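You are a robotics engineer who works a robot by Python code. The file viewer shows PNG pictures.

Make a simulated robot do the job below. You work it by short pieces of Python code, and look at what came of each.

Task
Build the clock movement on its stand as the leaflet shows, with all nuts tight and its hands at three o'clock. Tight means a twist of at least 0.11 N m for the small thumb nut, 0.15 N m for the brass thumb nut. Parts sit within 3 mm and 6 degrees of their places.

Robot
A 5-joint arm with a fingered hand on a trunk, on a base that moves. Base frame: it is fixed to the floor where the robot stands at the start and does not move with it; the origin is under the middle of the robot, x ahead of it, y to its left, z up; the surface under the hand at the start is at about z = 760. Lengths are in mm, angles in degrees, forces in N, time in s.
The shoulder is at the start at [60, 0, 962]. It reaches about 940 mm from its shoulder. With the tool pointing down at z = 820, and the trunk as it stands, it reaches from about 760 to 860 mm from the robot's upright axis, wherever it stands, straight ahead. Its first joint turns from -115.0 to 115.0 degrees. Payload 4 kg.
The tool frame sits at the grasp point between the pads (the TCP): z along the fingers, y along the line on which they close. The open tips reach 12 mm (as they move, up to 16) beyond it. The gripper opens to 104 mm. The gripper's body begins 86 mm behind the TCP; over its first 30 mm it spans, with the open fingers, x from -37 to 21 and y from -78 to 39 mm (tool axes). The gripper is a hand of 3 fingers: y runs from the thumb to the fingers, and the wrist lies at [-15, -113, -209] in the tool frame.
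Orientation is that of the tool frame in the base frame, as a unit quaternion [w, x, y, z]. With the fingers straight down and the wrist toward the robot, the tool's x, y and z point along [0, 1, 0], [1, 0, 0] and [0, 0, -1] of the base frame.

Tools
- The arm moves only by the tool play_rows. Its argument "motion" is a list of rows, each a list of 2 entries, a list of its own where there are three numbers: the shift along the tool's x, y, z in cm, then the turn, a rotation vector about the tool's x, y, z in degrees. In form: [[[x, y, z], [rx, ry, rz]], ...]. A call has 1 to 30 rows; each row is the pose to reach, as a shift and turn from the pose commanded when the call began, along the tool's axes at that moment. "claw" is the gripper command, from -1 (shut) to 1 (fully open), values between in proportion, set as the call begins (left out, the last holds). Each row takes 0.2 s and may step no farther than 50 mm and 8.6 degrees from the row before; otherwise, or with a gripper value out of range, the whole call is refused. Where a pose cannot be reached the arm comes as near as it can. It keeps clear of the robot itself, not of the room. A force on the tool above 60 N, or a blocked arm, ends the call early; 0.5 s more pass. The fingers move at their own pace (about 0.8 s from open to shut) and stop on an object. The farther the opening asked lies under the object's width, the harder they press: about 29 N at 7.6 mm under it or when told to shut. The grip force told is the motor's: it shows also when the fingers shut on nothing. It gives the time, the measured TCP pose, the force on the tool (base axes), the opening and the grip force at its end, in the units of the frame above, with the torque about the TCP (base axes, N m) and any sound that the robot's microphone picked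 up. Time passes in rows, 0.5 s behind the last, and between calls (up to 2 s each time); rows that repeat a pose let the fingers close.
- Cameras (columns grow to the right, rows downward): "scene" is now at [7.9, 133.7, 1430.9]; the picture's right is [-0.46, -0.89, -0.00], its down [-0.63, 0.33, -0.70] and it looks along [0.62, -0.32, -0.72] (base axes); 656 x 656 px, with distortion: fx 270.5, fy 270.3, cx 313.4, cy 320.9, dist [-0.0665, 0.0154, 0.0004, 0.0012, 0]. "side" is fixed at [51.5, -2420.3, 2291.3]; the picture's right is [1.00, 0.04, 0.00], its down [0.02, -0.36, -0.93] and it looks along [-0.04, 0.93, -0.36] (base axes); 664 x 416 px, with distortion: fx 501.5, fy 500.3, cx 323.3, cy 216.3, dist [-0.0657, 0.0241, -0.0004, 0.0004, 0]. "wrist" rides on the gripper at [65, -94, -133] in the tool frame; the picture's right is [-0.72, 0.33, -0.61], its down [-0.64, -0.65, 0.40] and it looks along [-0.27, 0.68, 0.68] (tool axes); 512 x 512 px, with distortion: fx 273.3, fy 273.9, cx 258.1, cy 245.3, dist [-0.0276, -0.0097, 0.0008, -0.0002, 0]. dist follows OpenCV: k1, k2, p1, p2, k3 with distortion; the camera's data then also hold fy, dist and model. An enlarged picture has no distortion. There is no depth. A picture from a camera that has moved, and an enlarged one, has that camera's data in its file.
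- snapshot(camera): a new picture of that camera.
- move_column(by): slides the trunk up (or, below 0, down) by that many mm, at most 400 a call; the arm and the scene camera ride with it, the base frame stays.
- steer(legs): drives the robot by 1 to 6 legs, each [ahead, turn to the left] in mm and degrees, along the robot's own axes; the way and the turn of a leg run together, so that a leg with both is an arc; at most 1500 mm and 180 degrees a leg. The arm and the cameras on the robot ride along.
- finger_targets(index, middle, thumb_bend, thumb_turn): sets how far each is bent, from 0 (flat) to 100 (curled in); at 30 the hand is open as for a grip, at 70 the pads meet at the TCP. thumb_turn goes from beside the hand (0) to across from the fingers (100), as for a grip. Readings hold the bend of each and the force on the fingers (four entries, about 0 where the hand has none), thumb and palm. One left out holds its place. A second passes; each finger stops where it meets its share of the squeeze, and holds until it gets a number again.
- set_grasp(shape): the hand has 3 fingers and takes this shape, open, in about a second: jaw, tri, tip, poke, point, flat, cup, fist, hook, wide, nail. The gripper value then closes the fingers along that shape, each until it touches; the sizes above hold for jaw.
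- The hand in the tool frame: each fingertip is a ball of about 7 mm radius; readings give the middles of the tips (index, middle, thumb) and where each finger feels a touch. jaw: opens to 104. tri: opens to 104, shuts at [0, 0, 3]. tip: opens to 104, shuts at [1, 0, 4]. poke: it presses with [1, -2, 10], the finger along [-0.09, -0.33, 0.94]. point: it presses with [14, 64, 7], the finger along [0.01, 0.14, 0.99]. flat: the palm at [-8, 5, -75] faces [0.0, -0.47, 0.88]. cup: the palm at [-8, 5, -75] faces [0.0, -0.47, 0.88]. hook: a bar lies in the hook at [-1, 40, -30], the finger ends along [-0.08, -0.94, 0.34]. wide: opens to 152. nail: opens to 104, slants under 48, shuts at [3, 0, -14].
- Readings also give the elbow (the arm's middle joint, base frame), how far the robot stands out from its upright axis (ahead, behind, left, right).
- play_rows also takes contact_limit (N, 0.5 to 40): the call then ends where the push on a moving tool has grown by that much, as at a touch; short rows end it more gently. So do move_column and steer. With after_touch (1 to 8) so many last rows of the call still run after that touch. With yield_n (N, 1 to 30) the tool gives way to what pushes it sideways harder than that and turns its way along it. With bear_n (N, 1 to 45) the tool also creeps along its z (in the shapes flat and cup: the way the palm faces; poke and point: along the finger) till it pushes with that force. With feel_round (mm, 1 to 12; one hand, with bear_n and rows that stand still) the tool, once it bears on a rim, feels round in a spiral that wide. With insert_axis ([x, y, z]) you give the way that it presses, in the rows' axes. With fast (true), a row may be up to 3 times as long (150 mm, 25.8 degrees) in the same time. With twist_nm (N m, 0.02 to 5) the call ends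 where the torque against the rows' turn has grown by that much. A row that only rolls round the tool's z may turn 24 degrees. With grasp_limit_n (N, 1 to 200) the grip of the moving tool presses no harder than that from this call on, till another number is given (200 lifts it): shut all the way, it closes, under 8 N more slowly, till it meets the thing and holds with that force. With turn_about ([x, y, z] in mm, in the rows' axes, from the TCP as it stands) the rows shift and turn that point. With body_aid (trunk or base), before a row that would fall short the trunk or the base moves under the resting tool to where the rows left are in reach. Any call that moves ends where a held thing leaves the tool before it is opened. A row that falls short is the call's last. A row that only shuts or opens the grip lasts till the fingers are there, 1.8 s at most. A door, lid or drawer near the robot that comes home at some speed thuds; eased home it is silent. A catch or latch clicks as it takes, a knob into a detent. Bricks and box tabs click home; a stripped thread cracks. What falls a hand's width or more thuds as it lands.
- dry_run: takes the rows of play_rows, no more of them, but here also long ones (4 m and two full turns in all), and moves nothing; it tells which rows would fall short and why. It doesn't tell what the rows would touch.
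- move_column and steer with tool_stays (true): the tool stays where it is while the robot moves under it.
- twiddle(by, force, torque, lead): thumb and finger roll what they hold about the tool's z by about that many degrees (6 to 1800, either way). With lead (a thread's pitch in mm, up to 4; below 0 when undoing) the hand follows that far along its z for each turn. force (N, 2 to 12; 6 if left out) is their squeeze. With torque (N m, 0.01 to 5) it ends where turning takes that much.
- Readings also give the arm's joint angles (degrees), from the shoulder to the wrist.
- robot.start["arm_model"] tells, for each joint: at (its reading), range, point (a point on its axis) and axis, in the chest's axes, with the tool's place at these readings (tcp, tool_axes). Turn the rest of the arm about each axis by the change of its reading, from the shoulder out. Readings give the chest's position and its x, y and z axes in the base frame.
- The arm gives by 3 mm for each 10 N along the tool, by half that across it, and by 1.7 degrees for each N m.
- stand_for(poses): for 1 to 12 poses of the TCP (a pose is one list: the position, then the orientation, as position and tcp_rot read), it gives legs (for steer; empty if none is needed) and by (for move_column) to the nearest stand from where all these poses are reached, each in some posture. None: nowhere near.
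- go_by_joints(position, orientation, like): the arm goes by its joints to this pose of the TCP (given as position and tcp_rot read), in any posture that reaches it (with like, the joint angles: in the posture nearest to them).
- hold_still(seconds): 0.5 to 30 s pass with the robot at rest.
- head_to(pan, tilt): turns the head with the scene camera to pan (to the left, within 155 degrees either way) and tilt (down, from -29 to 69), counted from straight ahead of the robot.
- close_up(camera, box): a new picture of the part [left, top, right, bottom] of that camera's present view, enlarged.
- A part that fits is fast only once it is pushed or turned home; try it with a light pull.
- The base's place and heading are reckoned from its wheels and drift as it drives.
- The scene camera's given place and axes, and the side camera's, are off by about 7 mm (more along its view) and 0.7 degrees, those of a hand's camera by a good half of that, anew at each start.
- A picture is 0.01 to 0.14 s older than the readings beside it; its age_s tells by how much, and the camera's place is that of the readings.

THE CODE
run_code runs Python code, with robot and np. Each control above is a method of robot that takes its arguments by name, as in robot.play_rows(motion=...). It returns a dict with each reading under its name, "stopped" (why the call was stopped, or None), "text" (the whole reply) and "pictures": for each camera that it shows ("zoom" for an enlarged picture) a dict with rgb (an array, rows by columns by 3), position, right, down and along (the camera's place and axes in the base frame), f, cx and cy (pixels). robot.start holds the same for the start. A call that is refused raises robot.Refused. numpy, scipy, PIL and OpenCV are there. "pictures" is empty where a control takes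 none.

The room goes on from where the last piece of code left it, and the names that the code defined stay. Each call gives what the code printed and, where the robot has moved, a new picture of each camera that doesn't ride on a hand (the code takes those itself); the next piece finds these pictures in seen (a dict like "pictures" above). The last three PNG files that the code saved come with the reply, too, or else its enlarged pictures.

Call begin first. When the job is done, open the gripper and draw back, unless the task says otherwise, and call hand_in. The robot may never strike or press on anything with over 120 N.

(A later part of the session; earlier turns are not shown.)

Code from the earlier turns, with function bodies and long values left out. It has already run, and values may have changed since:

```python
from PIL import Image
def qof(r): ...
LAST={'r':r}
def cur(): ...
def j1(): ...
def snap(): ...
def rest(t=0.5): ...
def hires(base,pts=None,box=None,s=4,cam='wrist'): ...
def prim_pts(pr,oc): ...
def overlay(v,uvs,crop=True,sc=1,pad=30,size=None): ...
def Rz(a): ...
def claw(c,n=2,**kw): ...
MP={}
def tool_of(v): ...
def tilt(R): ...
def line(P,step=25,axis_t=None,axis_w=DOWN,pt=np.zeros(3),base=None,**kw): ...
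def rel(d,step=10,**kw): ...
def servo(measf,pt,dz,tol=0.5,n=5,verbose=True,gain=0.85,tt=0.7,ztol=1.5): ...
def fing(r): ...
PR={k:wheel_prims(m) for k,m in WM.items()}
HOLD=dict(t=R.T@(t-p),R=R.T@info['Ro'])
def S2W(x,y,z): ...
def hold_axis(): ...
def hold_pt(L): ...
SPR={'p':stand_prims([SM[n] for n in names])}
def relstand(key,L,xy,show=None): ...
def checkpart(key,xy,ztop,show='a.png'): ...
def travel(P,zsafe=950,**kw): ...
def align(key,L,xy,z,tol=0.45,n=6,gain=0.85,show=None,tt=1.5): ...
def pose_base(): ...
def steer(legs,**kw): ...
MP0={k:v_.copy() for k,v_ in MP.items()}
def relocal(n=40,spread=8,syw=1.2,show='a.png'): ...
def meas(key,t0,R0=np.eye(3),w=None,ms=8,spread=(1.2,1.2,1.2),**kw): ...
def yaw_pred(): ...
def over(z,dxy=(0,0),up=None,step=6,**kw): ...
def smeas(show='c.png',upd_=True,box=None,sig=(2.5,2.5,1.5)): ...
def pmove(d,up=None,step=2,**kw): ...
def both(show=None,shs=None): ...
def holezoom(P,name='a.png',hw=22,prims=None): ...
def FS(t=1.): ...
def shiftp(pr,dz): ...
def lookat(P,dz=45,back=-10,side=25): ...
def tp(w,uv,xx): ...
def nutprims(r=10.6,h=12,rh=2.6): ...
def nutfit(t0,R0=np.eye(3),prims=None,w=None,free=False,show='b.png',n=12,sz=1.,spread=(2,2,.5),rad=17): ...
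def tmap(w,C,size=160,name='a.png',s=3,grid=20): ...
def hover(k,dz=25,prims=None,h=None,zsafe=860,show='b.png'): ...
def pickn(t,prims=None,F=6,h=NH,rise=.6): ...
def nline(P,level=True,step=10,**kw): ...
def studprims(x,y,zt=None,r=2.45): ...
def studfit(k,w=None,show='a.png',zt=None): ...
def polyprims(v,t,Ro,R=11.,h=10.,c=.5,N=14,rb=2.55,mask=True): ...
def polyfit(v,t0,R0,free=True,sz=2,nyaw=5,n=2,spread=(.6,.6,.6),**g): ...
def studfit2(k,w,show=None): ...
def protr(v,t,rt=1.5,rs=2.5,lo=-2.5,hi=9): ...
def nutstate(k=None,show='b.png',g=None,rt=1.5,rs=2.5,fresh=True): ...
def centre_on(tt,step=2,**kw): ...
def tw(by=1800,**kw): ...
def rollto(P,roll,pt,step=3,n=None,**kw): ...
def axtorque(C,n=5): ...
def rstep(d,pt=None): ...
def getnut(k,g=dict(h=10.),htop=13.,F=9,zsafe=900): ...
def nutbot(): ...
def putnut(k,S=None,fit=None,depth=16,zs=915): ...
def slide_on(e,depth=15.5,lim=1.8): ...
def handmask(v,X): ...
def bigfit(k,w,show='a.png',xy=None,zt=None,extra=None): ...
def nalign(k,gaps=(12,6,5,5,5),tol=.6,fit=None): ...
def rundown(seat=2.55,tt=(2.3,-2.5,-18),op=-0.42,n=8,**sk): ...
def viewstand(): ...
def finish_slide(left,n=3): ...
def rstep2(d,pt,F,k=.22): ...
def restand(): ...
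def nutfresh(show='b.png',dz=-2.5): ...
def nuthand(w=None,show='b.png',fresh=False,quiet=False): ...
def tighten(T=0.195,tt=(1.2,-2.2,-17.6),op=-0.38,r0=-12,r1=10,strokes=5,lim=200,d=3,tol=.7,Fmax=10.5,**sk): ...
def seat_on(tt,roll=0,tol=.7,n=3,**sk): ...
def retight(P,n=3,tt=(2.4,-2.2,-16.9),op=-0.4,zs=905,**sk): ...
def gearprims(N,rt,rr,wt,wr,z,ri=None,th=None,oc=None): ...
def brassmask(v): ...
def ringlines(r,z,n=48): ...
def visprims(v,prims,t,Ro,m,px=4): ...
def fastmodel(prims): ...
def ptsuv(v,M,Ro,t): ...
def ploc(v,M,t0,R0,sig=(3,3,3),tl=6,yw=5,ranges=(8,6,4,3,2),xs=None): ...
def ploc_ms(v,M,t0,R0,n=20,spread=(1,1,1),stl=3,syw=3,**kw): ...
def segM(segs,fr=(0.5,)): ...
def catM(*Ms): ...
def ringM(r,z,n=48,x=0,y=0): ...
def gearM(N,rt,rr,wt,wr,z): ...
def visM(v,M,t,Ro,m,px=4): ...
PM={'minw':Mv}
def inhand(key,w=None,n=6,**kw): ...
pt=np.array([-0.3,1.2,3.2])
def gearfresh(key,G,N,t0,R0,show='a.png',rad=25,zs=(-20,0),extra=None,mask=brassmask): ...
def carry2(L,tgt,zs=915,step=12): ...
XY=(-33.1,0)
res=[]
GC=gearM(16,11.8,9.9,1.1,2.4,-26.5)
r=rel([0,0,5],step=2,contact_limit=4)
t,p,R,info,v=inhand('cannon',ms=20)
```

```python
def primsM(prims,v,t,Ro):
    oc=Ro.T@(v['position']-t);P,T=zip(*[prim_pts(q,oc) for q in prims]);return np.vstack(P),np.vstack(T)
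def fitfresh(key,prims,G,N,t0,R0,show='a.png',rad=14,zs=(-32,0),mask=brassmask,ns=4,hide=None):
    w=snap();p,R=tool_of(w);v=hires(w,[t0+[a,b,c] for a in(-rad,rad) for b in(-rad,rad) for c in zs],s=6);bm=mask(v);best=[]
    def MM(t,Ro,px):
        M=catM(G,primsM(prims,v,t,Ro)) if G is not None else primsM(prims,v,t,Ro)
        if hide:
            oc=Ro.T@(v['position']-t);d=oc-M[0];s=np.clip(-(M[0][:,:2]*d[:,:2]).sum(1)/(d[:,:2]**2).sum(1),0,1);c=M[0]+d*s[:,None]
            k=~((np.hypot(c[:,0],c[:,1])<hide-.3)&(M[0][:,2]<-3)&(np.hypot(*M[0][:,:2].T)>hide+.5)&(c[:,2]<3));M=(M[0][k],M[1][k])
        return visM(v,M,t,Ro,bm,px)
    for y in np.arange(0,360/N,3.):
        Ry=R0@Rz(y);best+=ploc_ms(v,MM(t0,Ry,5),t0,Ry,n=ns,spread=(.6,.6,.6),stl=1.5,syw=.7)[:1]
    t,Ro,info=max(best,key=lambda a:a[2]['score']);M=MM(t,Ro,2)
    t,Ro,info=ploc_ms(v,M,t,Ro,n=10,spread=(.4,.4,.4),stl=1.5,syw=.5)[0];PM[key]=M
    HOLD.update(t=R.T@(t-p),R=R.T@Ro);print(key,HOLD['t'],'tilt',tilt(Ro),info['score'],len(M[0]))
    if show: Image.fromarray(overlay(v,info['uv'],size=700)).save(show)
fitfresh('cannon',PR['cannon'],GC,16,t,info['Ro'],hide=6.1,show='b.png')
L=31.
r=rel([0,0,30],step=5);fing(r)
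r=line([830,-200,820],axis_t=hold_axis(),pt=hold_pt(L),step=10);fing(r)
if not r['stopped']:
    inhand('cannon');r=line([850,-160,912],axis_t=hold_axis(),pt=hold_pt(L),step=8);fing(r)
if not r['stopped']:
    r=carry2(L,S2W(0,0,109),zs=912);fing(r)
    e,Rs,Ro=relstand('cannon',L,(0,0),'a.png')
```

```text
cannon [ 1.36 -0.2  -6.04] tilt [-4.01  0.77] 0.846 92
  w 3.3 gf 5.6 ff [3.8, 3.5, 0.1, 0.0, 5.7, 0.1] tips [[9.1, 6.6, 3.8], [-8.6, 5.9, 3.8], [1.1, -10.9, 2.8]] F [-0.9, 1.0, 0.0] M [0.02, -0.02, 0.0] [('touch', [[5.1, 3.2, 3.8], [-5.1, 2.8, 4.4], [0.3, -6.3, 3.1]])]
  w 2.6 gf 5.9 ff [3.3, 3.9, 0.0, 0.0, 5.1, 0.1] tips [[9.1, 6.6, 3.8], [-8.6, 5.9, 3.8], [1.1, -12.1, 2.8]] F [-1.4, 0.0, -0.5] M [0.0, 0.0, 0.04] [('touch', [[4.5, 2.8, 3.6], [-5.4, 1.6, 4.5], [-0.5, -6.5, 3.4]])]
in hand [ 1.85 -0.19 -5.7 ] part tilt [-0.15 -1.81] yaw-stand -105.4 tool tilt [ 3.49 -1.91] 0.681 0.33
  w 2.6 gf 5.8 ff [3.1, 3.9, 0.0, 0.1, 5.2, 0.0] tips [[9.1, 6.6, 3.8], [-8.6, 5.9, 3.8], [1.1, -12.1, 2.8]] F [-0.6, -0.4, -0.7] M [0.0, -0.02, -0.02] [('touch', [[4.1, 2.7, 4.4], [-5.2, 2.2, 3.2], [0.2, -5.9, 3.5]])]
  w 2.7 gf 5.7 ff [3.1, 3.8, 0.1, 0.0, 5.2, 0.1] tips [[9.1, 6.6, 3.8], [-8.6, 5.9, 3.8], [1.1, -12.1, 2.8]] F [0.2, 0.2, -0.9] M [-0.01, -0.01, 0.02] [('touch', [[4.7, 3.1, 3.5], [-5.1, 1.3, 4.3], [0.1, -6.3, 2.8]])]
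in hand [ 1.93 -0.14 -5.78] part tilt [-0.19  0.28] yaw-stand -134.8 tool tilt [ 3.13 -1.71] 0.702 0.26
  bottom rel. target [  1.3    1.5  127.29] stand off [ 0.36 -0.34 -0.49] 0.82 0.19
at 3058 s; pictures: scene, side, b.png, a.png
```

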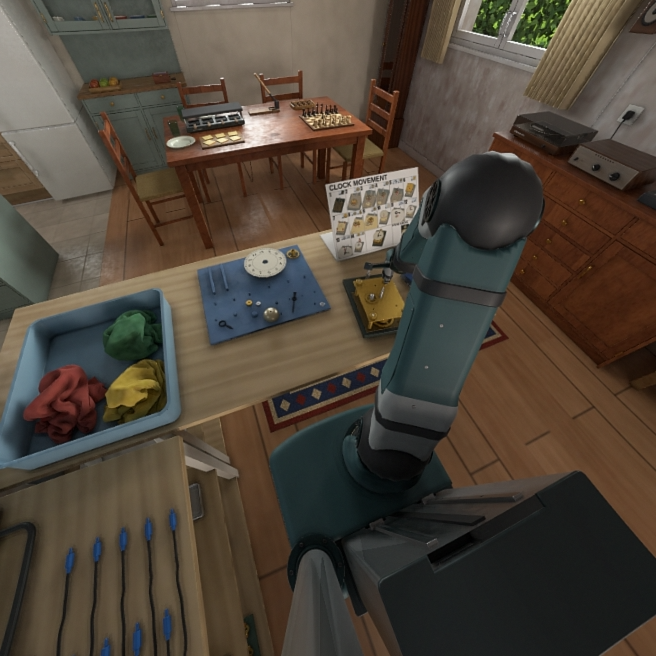

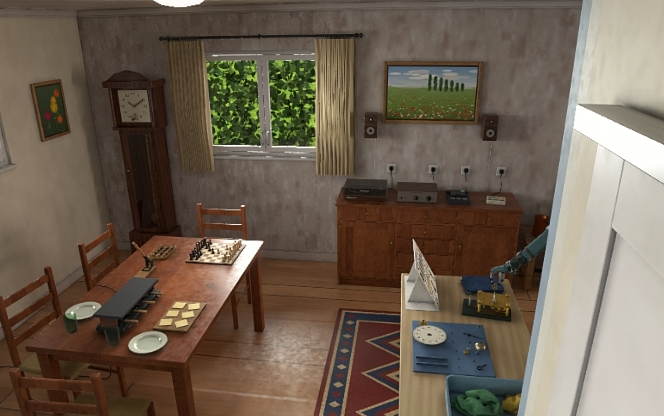

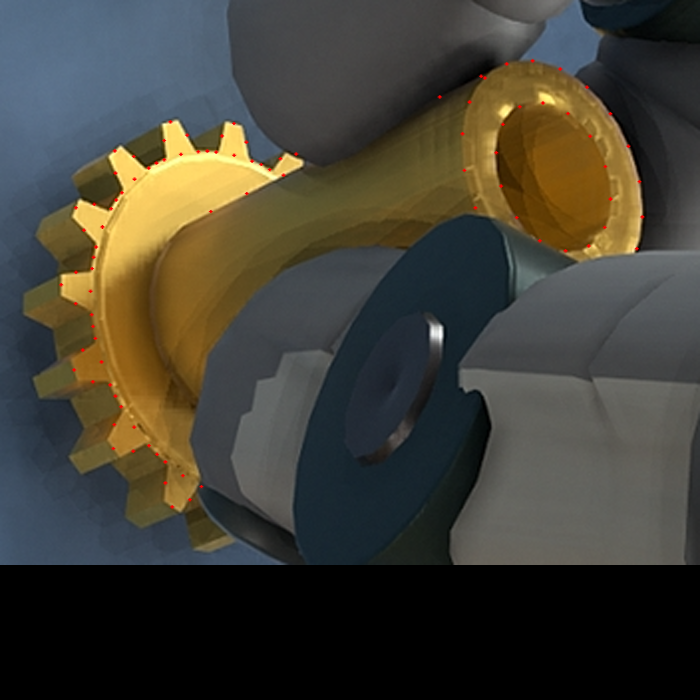

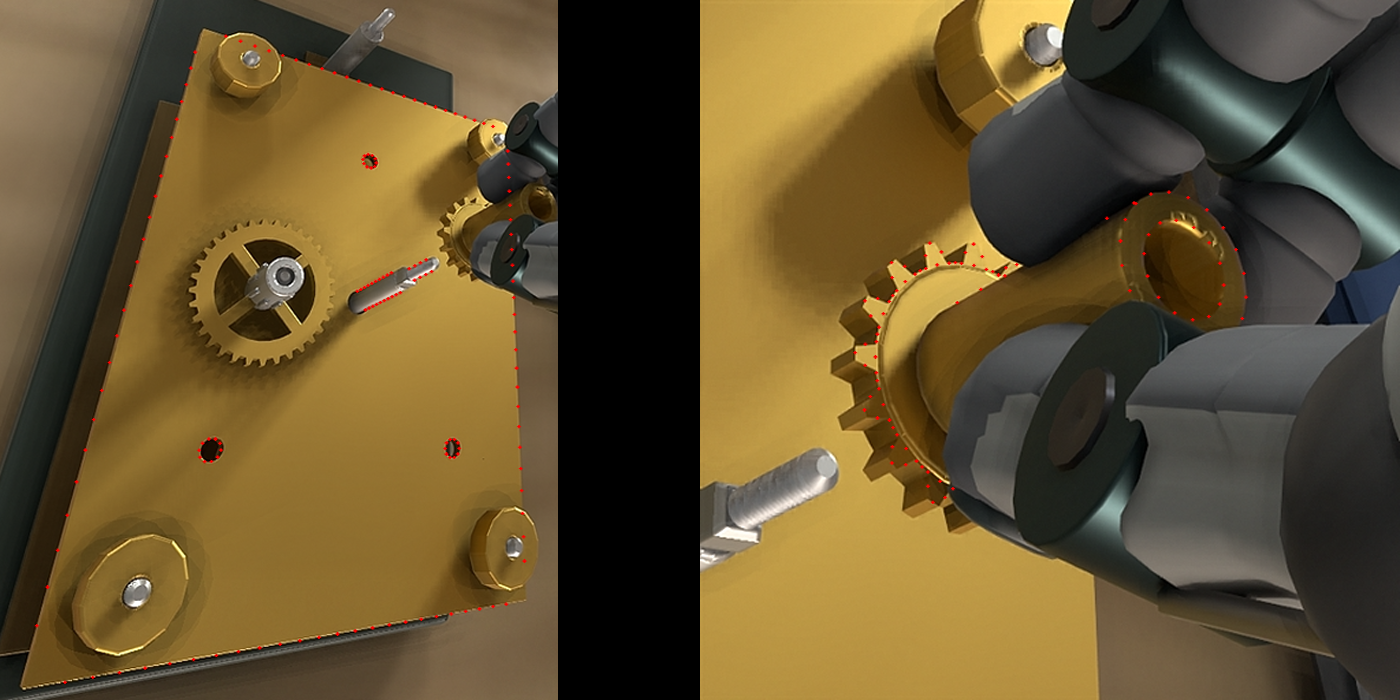

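```python
XY=(0,0)
e,Rs,Ro=align('cannon',L,XY,113,tol=0.5)
r=rel([0,0,-14],step=1.5,contact_limit=1.8);fing(r)
if not r['stopped']:
    e,Rs,Ro=align('cannon',L,XY,98.5,tol=0.45,n=4,show='a.png')
    r=rel([0,0,-14],step=1,contact_limit=1.8);fing(r)
    e,Rs,Ro=relstand('cannon',L,XY,'a.png')
```

```text
in hand [ 1.93 -0.13 -5.76] part tilt [-0.17  0.28] yaw-stand -134.8 tool tilt [ 3.13 -1.71] 0.719 0.28
  bottom rel. target [  1.3    1.51 127.26] stand off [ 0.37 -0.33 -0.48] 0.82 0.21
in hand [ 1.89 -0.06 -5.68] part tilt [-0.09  0.2 ] yaw-stand -134.6 tool tilt [ 3.25 -1.81] 0.692 0.31
  bottom rel. target [  0.5   -0.35 114.1 ] stand off [ 0.2  -1.86 -1.14] 0.81 0.26
in hand [ 1.89 -0.09 -5.7 ] part tilt [-0.04  0.17] yaw-stand -134.7 tool tilt [ 3.29 -1.84] 0.712 0.31
  bottom rel. target [  0.28  -0.87 112.69] stand off [-0.06 -0.43 -0.17] 0.81 0.26
in hand [ 1.9  -0.08 -5.71] part tilt [-0.05  0.17] yaw-stand -134.6 tool tilt [ 3.29 -1.83] 0.733 0.32
  bottom rel. target [  0.33  -0.78 112.47] stand off [ 0.13 -0.5   0.05] 0.8 0.27
in hand [ 1.91 -0.1  -5.73] part tilt [-0.14  0.22] yaw-stand -134.7 tool tilt [ 3.2  -1.79] 0.738 0.29
  bottom rel. target [  0.56   0.27 112.25] stand off [ 0.1  -0.97 -1.  ] 0.79 0.27
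in hand [ 1.91 -0.1  -5.73] part tilt [-0.3   0.11] yaw-stand -134.3 tool tilt [ 3.06 -1.87] 0.736 0.26
  bottom rel. target [  0.27   1.02 112.45] stand off [-0.2  -2.15 -1.6 ] 0.76 0.2
  w 2.7 gf 5.7 ff [3.2, 3.8, 0.0, 0.1, 5.1, 0.0] tips [[9.1, 6.6, 3.8], [-8.6, 5.9, 3.8], [1.1, -12.1, 2.8]] F [0.4, 0.1, -0.5] M [0.01, 0.02, -0.03] [('touch', [[4.7, 3.2, 4.3], [-4.9, 1.8, 4.7], [0.5, -6.7, 2.4]])]
in hand [ 1.92 -0.11 -5.74] part tilt [-0.27  0.14] yaw-stand -134.3 tool tilt [ 3.09 -1.84] 0.717 0.29
  bottom rel. target [-1.09  1.7  99.13] stand off [ 0.68 -1.4  -0.99] 0.71 0.24
in hand [ 1.94 -0.14 -5.77] part tilt [-0.31 -0.04] yaw-stand -134.3 tool tilt [ 3.05 -2.  ] 0.719 0.3
  bottom rel. target [ 0.87 -0.26 98.74] stand off [-0.79 -1.81 -1.91] 0.73 0.25
in hand [ 1.93 -0.14 -5.77] part tilt [-0.31 -0.03] yaw-stand -134.3 tool tilt [ 3.05 -1.99] 0.712 0.29
  bottom rel. target [ 0.58 -0.38 98.77] stand off [-0.75 -1.76 -1.8 ] 0.72 0.3
in hand [ 1.94 -0.14 -5.78] part tilt [-0.25 -0.06] yaw-stand -134.3 tool tilt [ 3.11 -2.  ] 0.72 0.31
  bottom rel. target [ 0.37 -0.35 98.72] stand off [ 0.05 -1.4  -0.77] 0.71 0.29
STOP: stopped in row 7: the force on the tool changed by as much as was asked; the commanded pose now lies on the row's line, as far along as the tool got
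  w 3.3 gf 6.1 ff [3.4, 4.1, 0.0, 0.1, 5.5, 0.0] tips [[9.1, 6.6, 3.8], [-9.2, 5.5, 4.6], [1.1, -12.1, 2.8]] F [0.4, 0.2, 1.4] M [0.02, 0.01, -0.03] [('touch', [[4.8, 3.1, 4.0], [-5.1, 2.0, 4.8], [0.5, -6.4, 2.9]])]
in hand [ 1.98 -0.42 -6.13] part tilt [-0.06 -0.8 ] yaw-stand -134.5 tool tilt [ 3.01 -1.97] 0.709 0.33
  bottom rel. target [-1.42 -1.32 95.53] stand off [-0.23 -0.45 -0.85] 0.75 0.19
at 3067 s; pictures: scene, side, a.png
```

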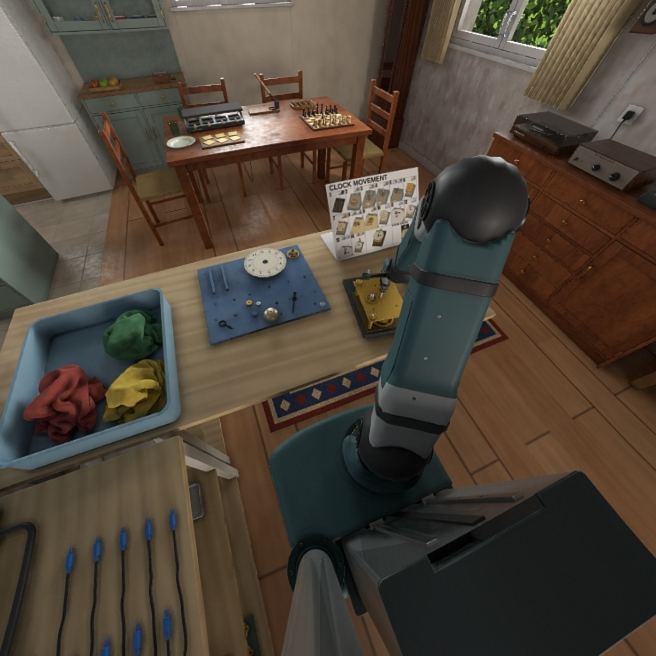

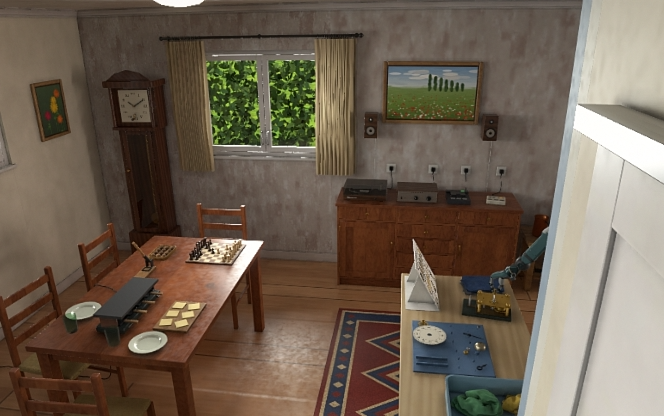

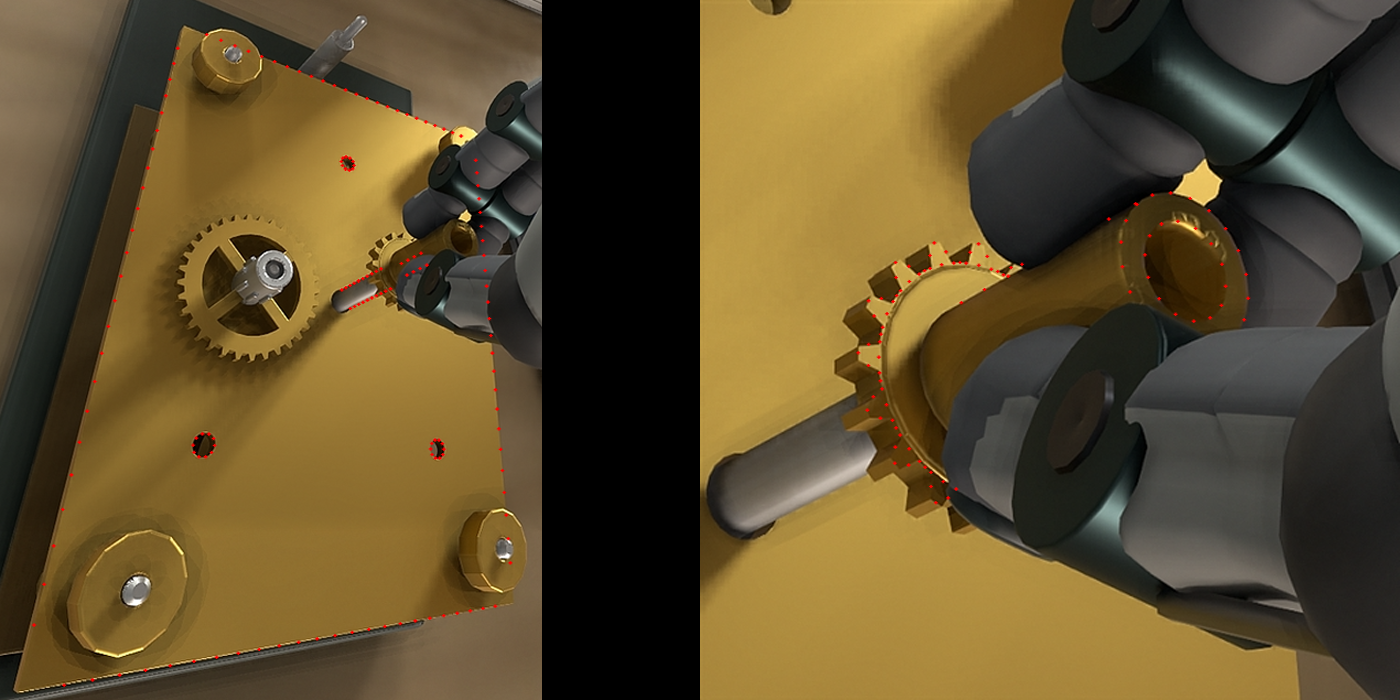

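```python
def nudge_in(key,L,XY,zgoal,tries=6,lim=1.8,dz=4,show='a.png',gain=0.8):
    global r
    for k in range(tries):
        e,Rs,Ro=relstand(key,L,XY,show)
        if e[2]<zgoal: return e
        if np.hypot(*e[:2])>0.45: r=rel(Rs@[-e[0]*gain,-e[1]*gain,0.3],step=0.7,contact_limit=4)
        r=rel([0,0,-dz],step=0.8,contact_limit=lim);print('   F',r['ft_force'])
    return e
e=nudge_in('cannon',L,XY,87,tries=5)
```

```text
in hand [ 2.   -0.44 -6.16] part tilt [-0.05 -0.82] yaw-stand -134.5 tool tilt [ 3.01 -1.97] 0.705 0.32
  bottom rel. target [-1.43 -1.33 95.56] stand off [-0.23 -0.45 -0.86] 0.75 0.19
   F [0.5, -0.5, -0.4]
in hand [ 1.82 -0.02 -5.43] part tilt [-0.4  -0.73] yaw-stand -134.0 tool tilt [ 3.04 -1.97] 0.729 0.45
  bottom rel. target [ 0.6   0.17 91.91] stand off [ 0.48 -1.66 -1.32] 0.68 0.26
   F [0.0, 0.1, -0.5]
in hand [ 1.83 -0.13 -5.47] part tilt [ 0.14 -0.91] yaw-stand -134.3 tool tilt [ 3.04 -1.96] 0.729 0.39
  bottom rel. target [ 0.45 -0.04 87.37] stand off [ 0.31 -1.05 -1.66] 0.66 0.24
   F [-0.3, -0.4, -0.4]
in hand [ 2.05 -0.25 -5.66] part tilt [-0.49 -1.39] yaw-stand -134.4 tool tilt [ 3.06 -1.88] 0.728 0.35
  bottom rel. target [-0.5  -0.09 84.26] stand off [ 0.14 -0.73 -1.56] 0.76 0.18
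at 3073 s; pictures: scene, side, a.png
```

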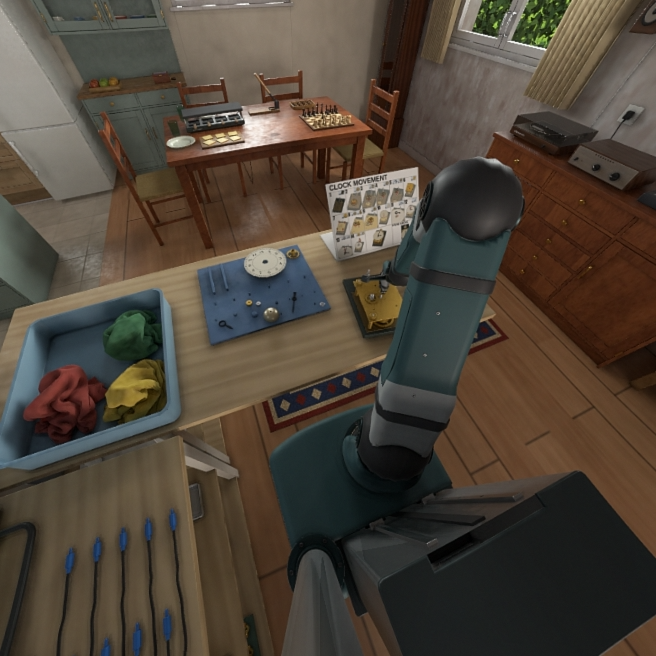

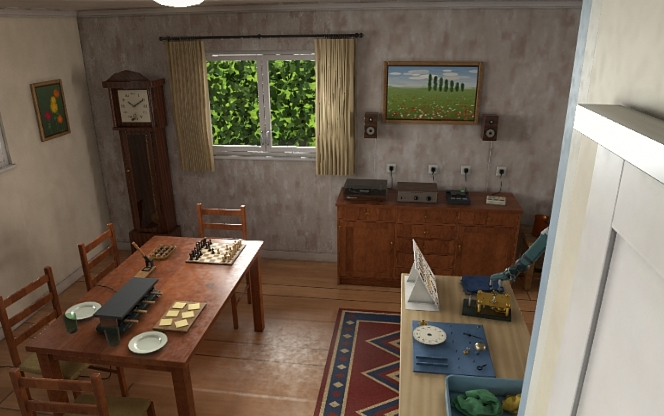

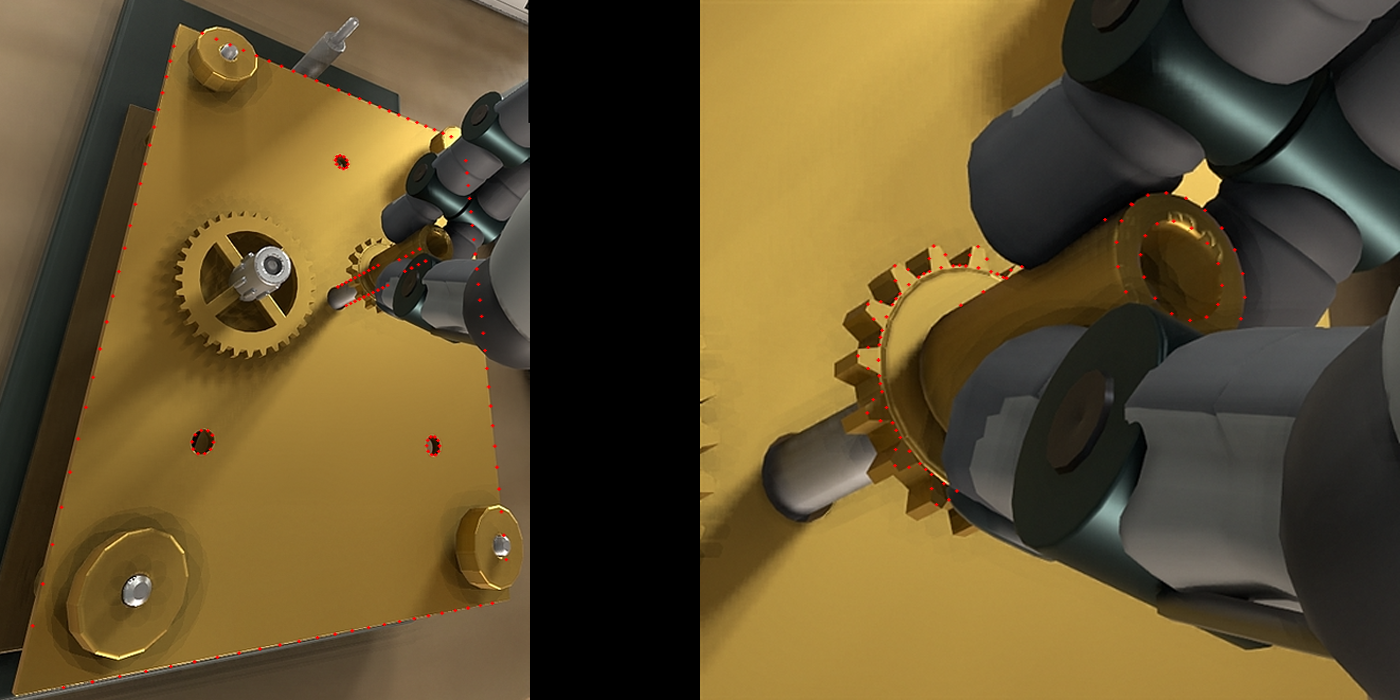

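```python
r=rel([0,0,-16],step=1.2,contact_limit=2);fing(r)
e,Rs,Ro=relstand('cannon',L,XY,'a.png')
if not r['stopped']:
    r=rel(Rs@[-e[0]*.5,-e[1]*.5,-(e[2]-58.5)],step=0.8,contact_limit=1.8);fing(r)
    e,Rs,Ro=relstand('cannon',L,XY,'a.png')
```

```text
STOP: stopped in row 14: the force on the tool changed by as much as was asked; the commanded pose now lies on the row's line, as far along as the tool got
  w 3.3 gf 7.1 ff [3.3, 4.7, 0.1, 0.0, 5.8, 0.0] tips [[9.1, 6.6, 3.8], [-9.2, 5.5, 4.6], [0.0, -11.4, 2.6]] F [0.3, 0.6, 0.2] M [0.0, -0.01, 0.0] [('touch', [[4.7, 2.9, 4.1], [-5.4, 2.0, 4.5], [-0.2, -5.4, 2.8]])]
in hand [ 1.64 -0.32 -5.72] part tilt [ 0.77 -0.5 ] yaw-stand -134.2 tool tilt [ 3.08 -1.85] 0.683 0.34
  bottom rel. target [-0.31  0.68 68.46] stand off [ 0.06 -0.35 -1.  ] 0.72 0.16
at 3076 s; pictures: scene, side, a.png
```

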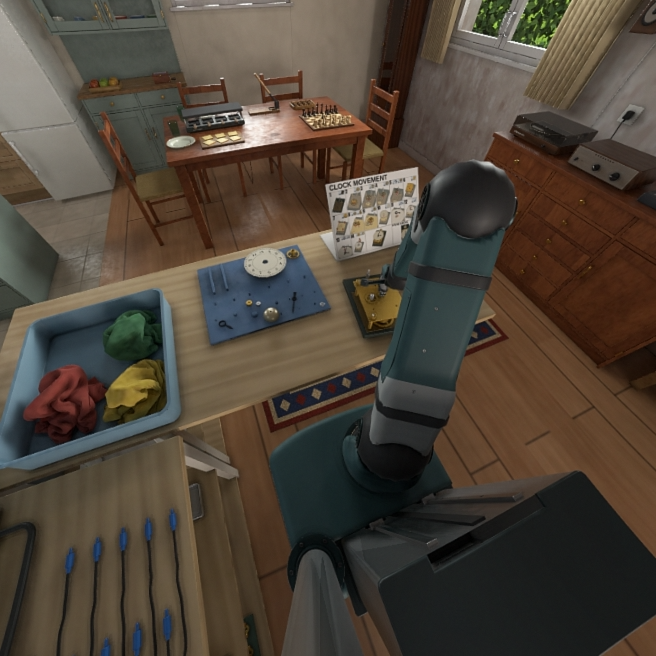

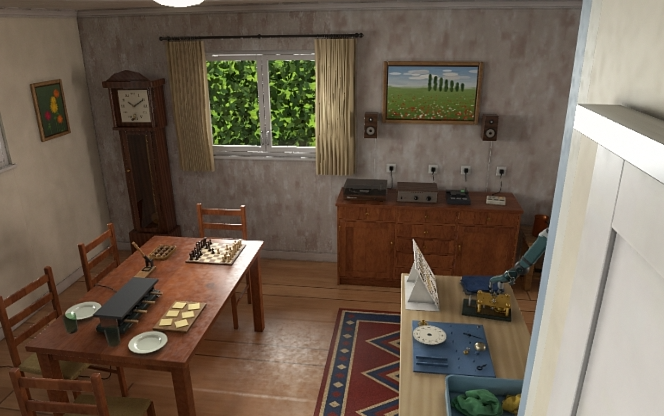

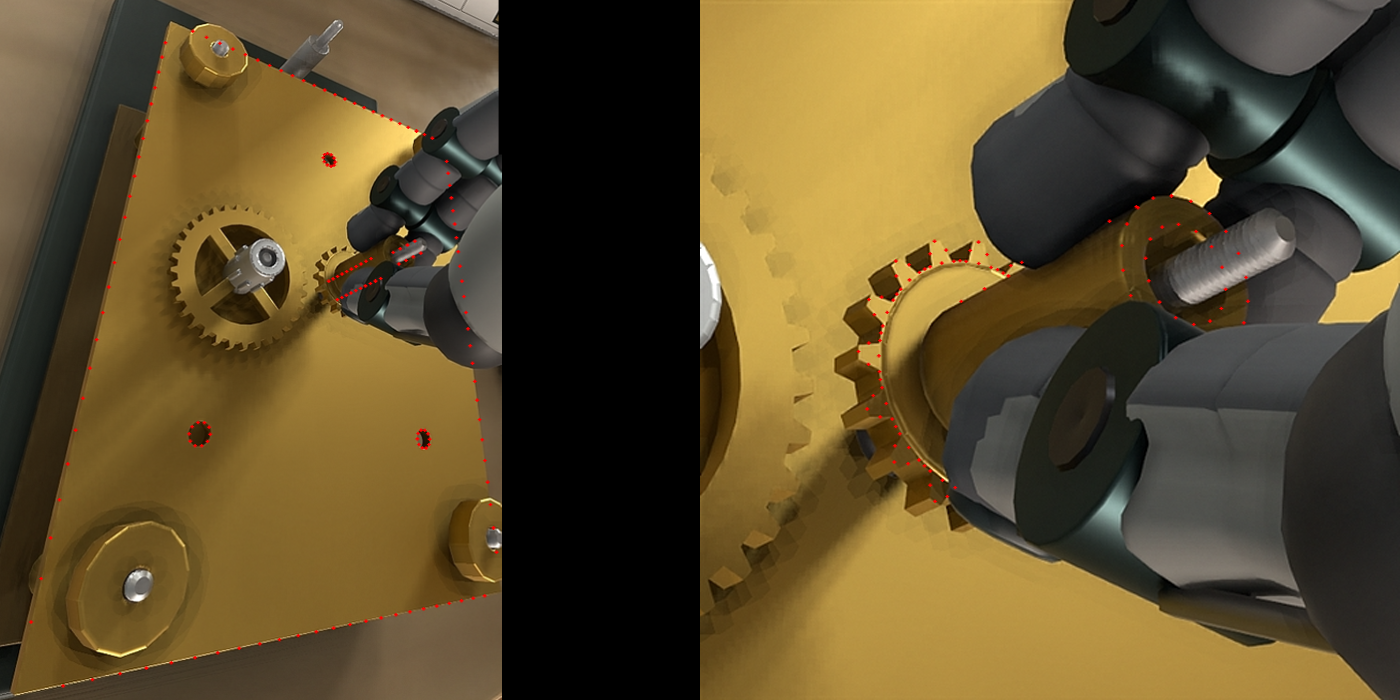

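```python
r=rel(Rs@[-e[0]*.5,-e[1]*.5,-(e[2]-58.5)],step=0.8,contact_limit=2.2);fing(r)
e,Rs,Ro=relstand('cannon',L,XY,'a.png')
```

```text
STOP: stopped in row 12: the force on the tool changed by as much as was asked; the commanded pose now lies on the row's line, as far along as the tool got
  w 0.7 gf 7.3 ff [2.9, 4.0, 0.0, 0.0, 6.1, 0.0] tips [[9.7, 7.5, 4.0], [-8.5, 5.8, 3.9], [-0.6, -10.8, 2.8]] F [-0.3, 0.7, -0.4] M [0.01, 0.0, 0.0] [('touch', [[6.2, 2.6, 4.3], [-5.1, 2.9, 3.4], [0.0, -5.1, 3.1]])]
in hand [ 1.06  1.71 -3.75] part tilt [-0.43 -0.03] yaw-stand -132.5 tool tilt [ 3.06 -1.95] 0.621 0.41
  bottom rel. target [ 0.8   1.15 59.05] stand off [-0.03 -0.26 -0.89] 0.69 0.15
at 3079 s; pictures: scene, side, a.png
```

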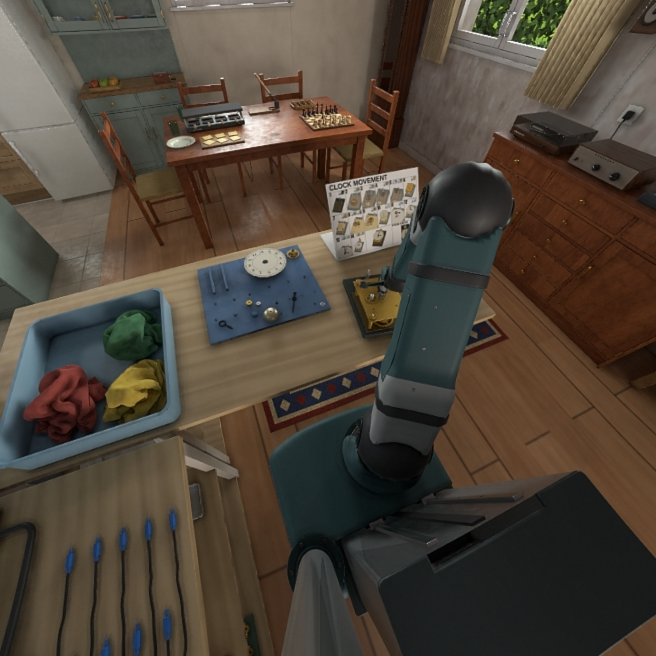

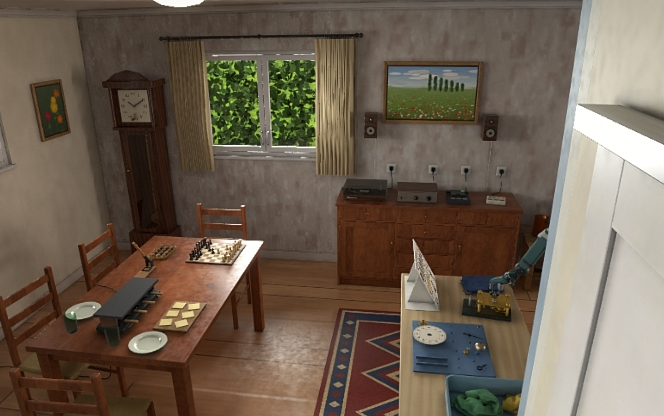

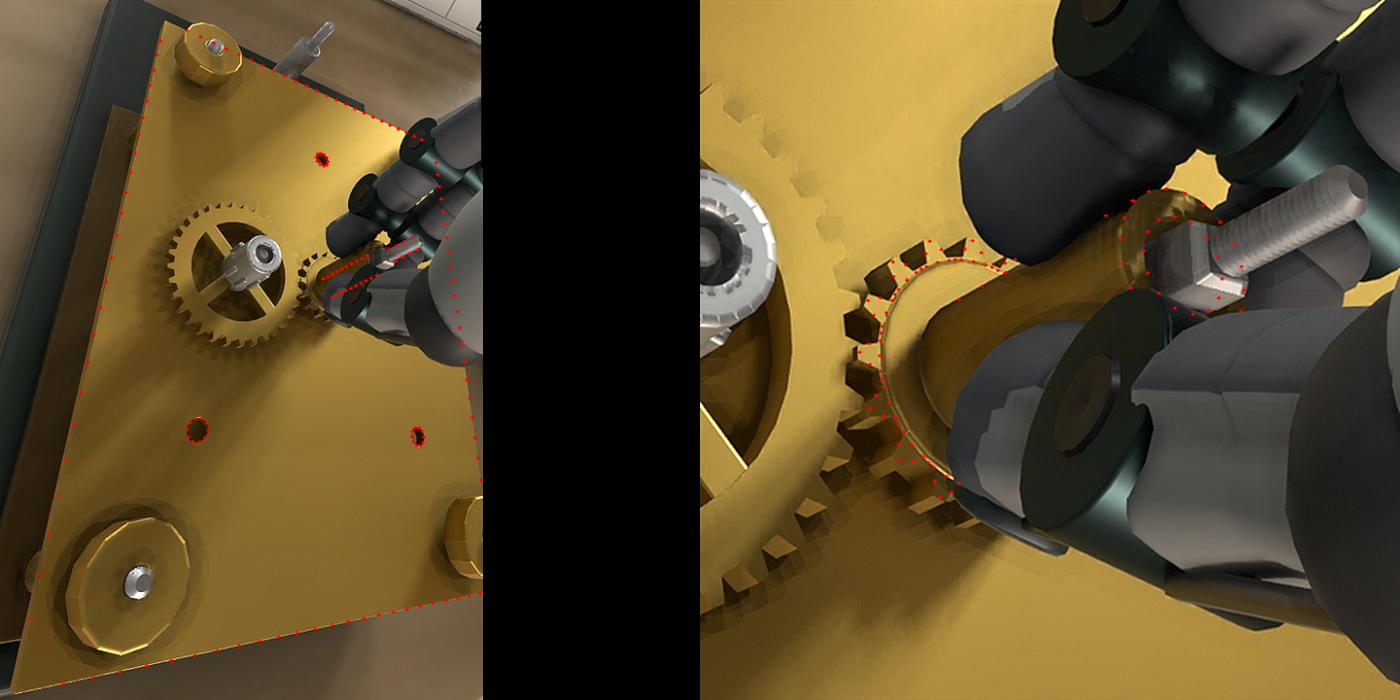

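```python
r=claw(-0.6,4);fing(r)
r=rel([0,0,36],step=3,contact_limit=2.5);r=rel([0,0,20],step=8,contact_limit=4)
p,R=cur();line(p+R@[-20,-10,0],step=8)
SPR['p']=[q for q in SPR['p'] if not (q[0]=='cyl' and q[3]==3.47)]
checkpart('cannon',XY,90)
w=snap();v=hires(w,[S2W(a,b,z) for a in(-60,20) for b in(-25,25) for z in (60,110)],s=5);Image.fromarray(v['rgb']).save('b.png')
```

```text
w 19.8 gf 0.1 ff [0.0, 0.0, 0.1, 0.0, 0.0, 0.0] tips [[9.3, 18.3, 4.5], [-9.2, 18.2, 4.6], [-0.5, -19.0, 2.9]] F [-0.7, -0.3, -1.0] M [0.0, -0.03, 0.01] []
cannon top rel. [-0.09  0.52  1.12] tilt [ 0.01 -0.01] 0.67 stand [ 0.49 -1.   -1.16] 0.84
at 3086 s; pictures: scene, side, a.png, b.png
```

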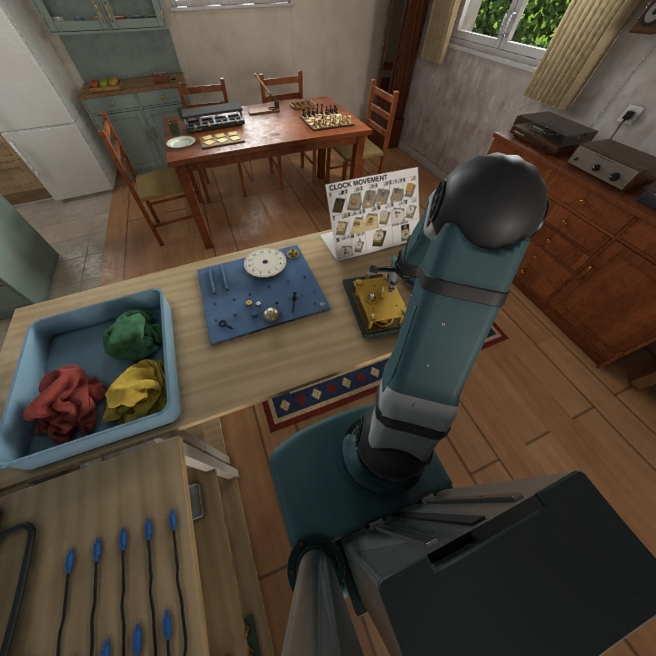

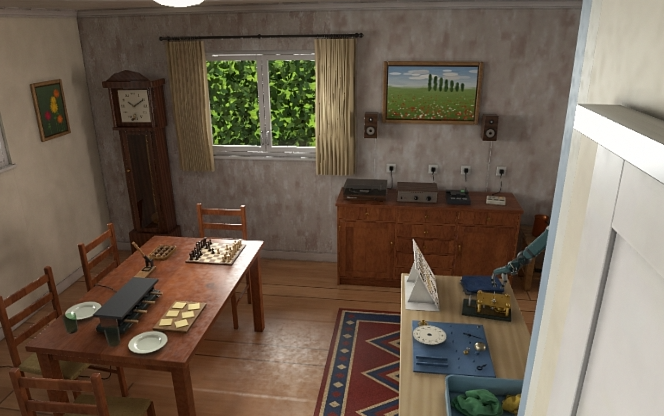

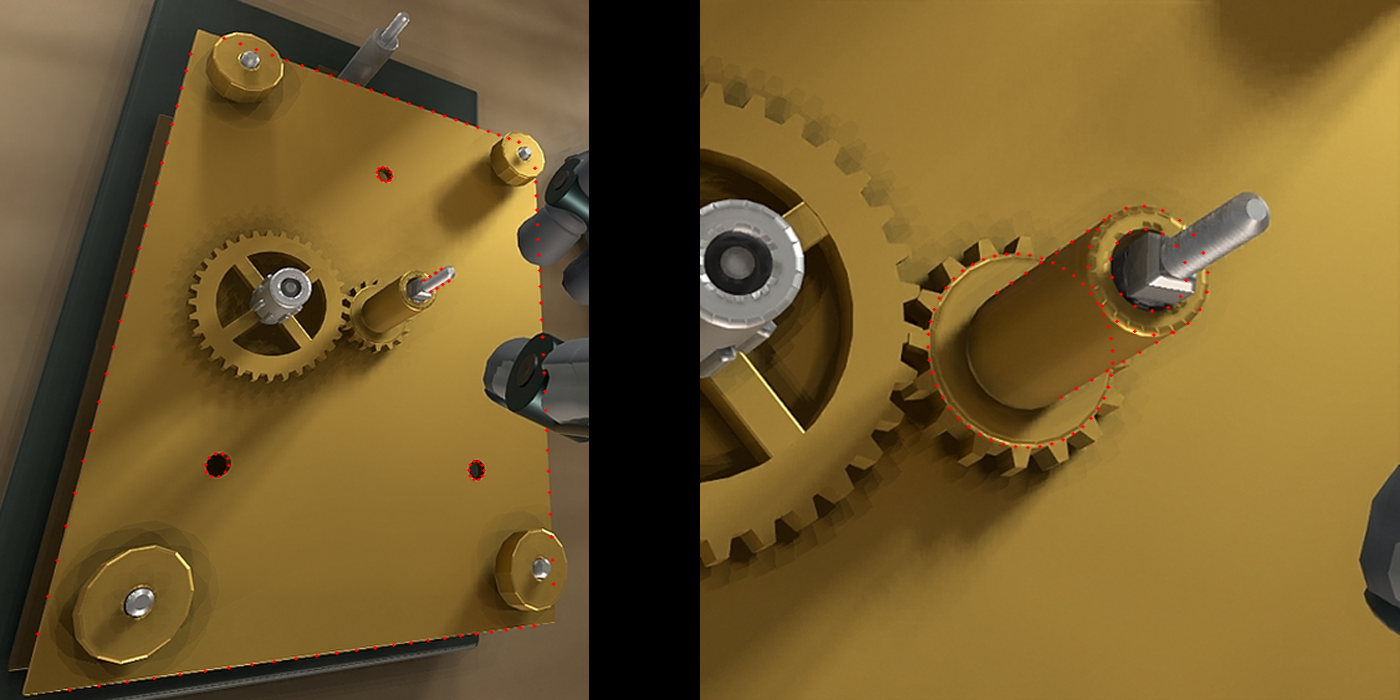

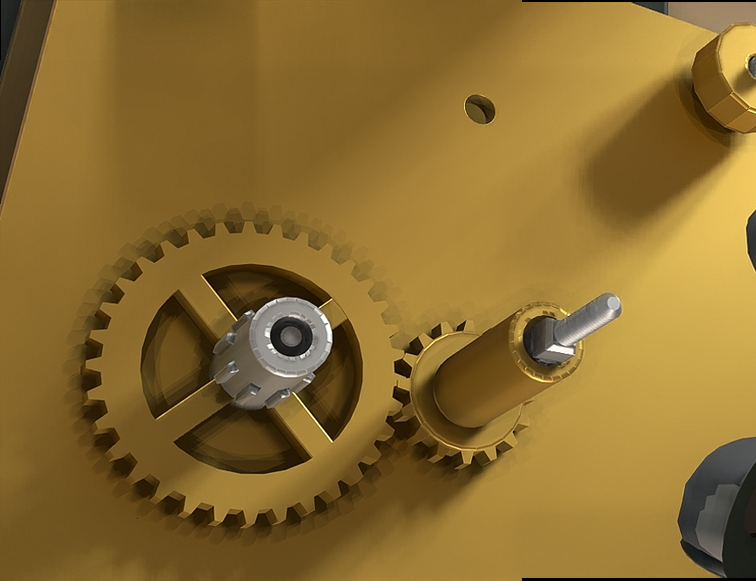

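```python
SPR['p']=SPR['p']+[('cyl',0,0,6.13,68,88,8),('circ',-33.1,0,63.9,15.8,24)]
p,R=cur();line([p[0],p[1],985],step=15);line([860,-120,985],step=25)
for k in MP0: pass
r=steer([[95,0]]);print(pose_base(),j1())
viewstand();relocal(n=20,spread=3,syw=.5,show='a.png')
print(MP['hourw'])
```

```text
[1357.7 -245.2 -179.2] [1290.9  -248.17 1096.38]
coarse [-0.51  0.54 -1.91] 0.6001652472503451 0.74
stand [950.54  19.12 785.08] 82.85530714142375 0.77 0.3
[ 567.57 -182.17  792.54]
at 3094 s; pictures: scene, side, a.png
```

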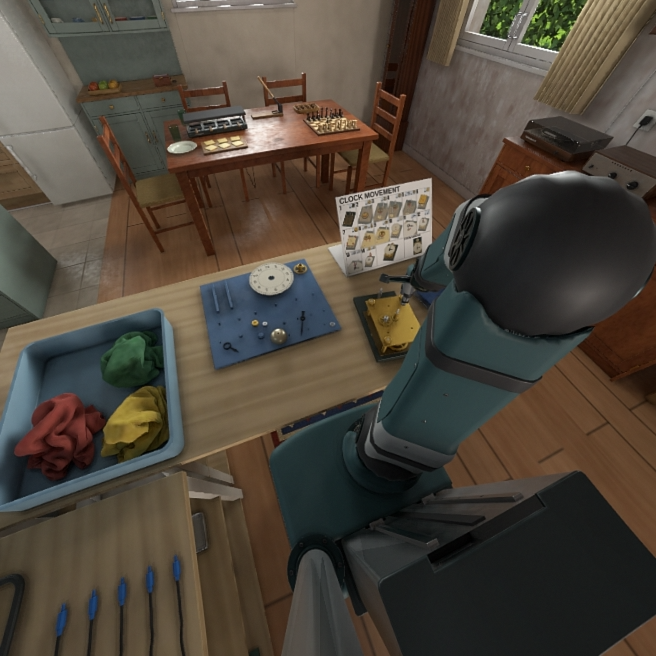

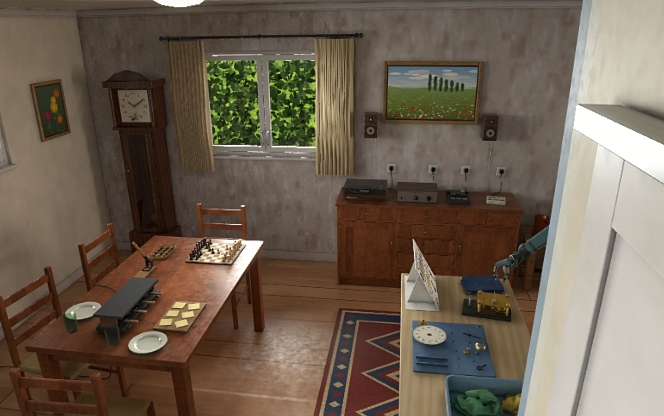

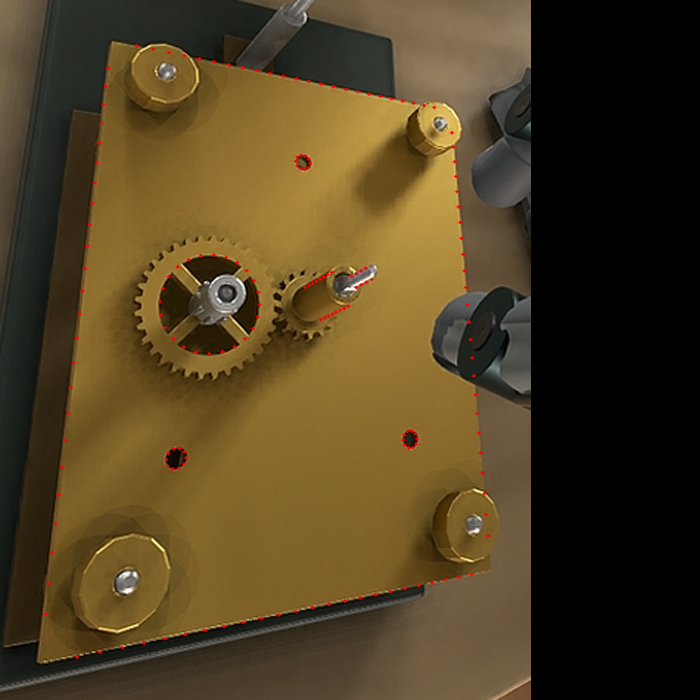

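```python
line([820,-120,960],step=25);line([MP['hourw'][0]+10,MP['hourw'][1],900],step=25);line(MP['hourw']+[5,0,50],step=10)
r=claw(-0.35,3)
H0=MP['hourw']
w1=snap();v1=hires(w1,[H0+[a,b,c] for a in(-35,35) for b in(-35,35) for c in(-25,3)],s=6);Image.fromarray(v1['rgb']).save('a.png')
line(H0+[-25,45,45],step=10)
w2=snap();v2=hires(w2,[H0+[a,b,c] for a in(-35,35) for b in(-35,35) for c in(-25,3)],s=6);Image.fromarray(v2['rgb']).save('b.png')
print(v1['rgb'].shape,v2['rgb'].shape,np.round(qof(LAST['r']),1))
```

```text
(824, 777, 3) (1006, 1073, 3) [10.6 67.1 53.8 22.1 -0.1]
at 3103 s; pictures: scene, side, a.png, b.png
```

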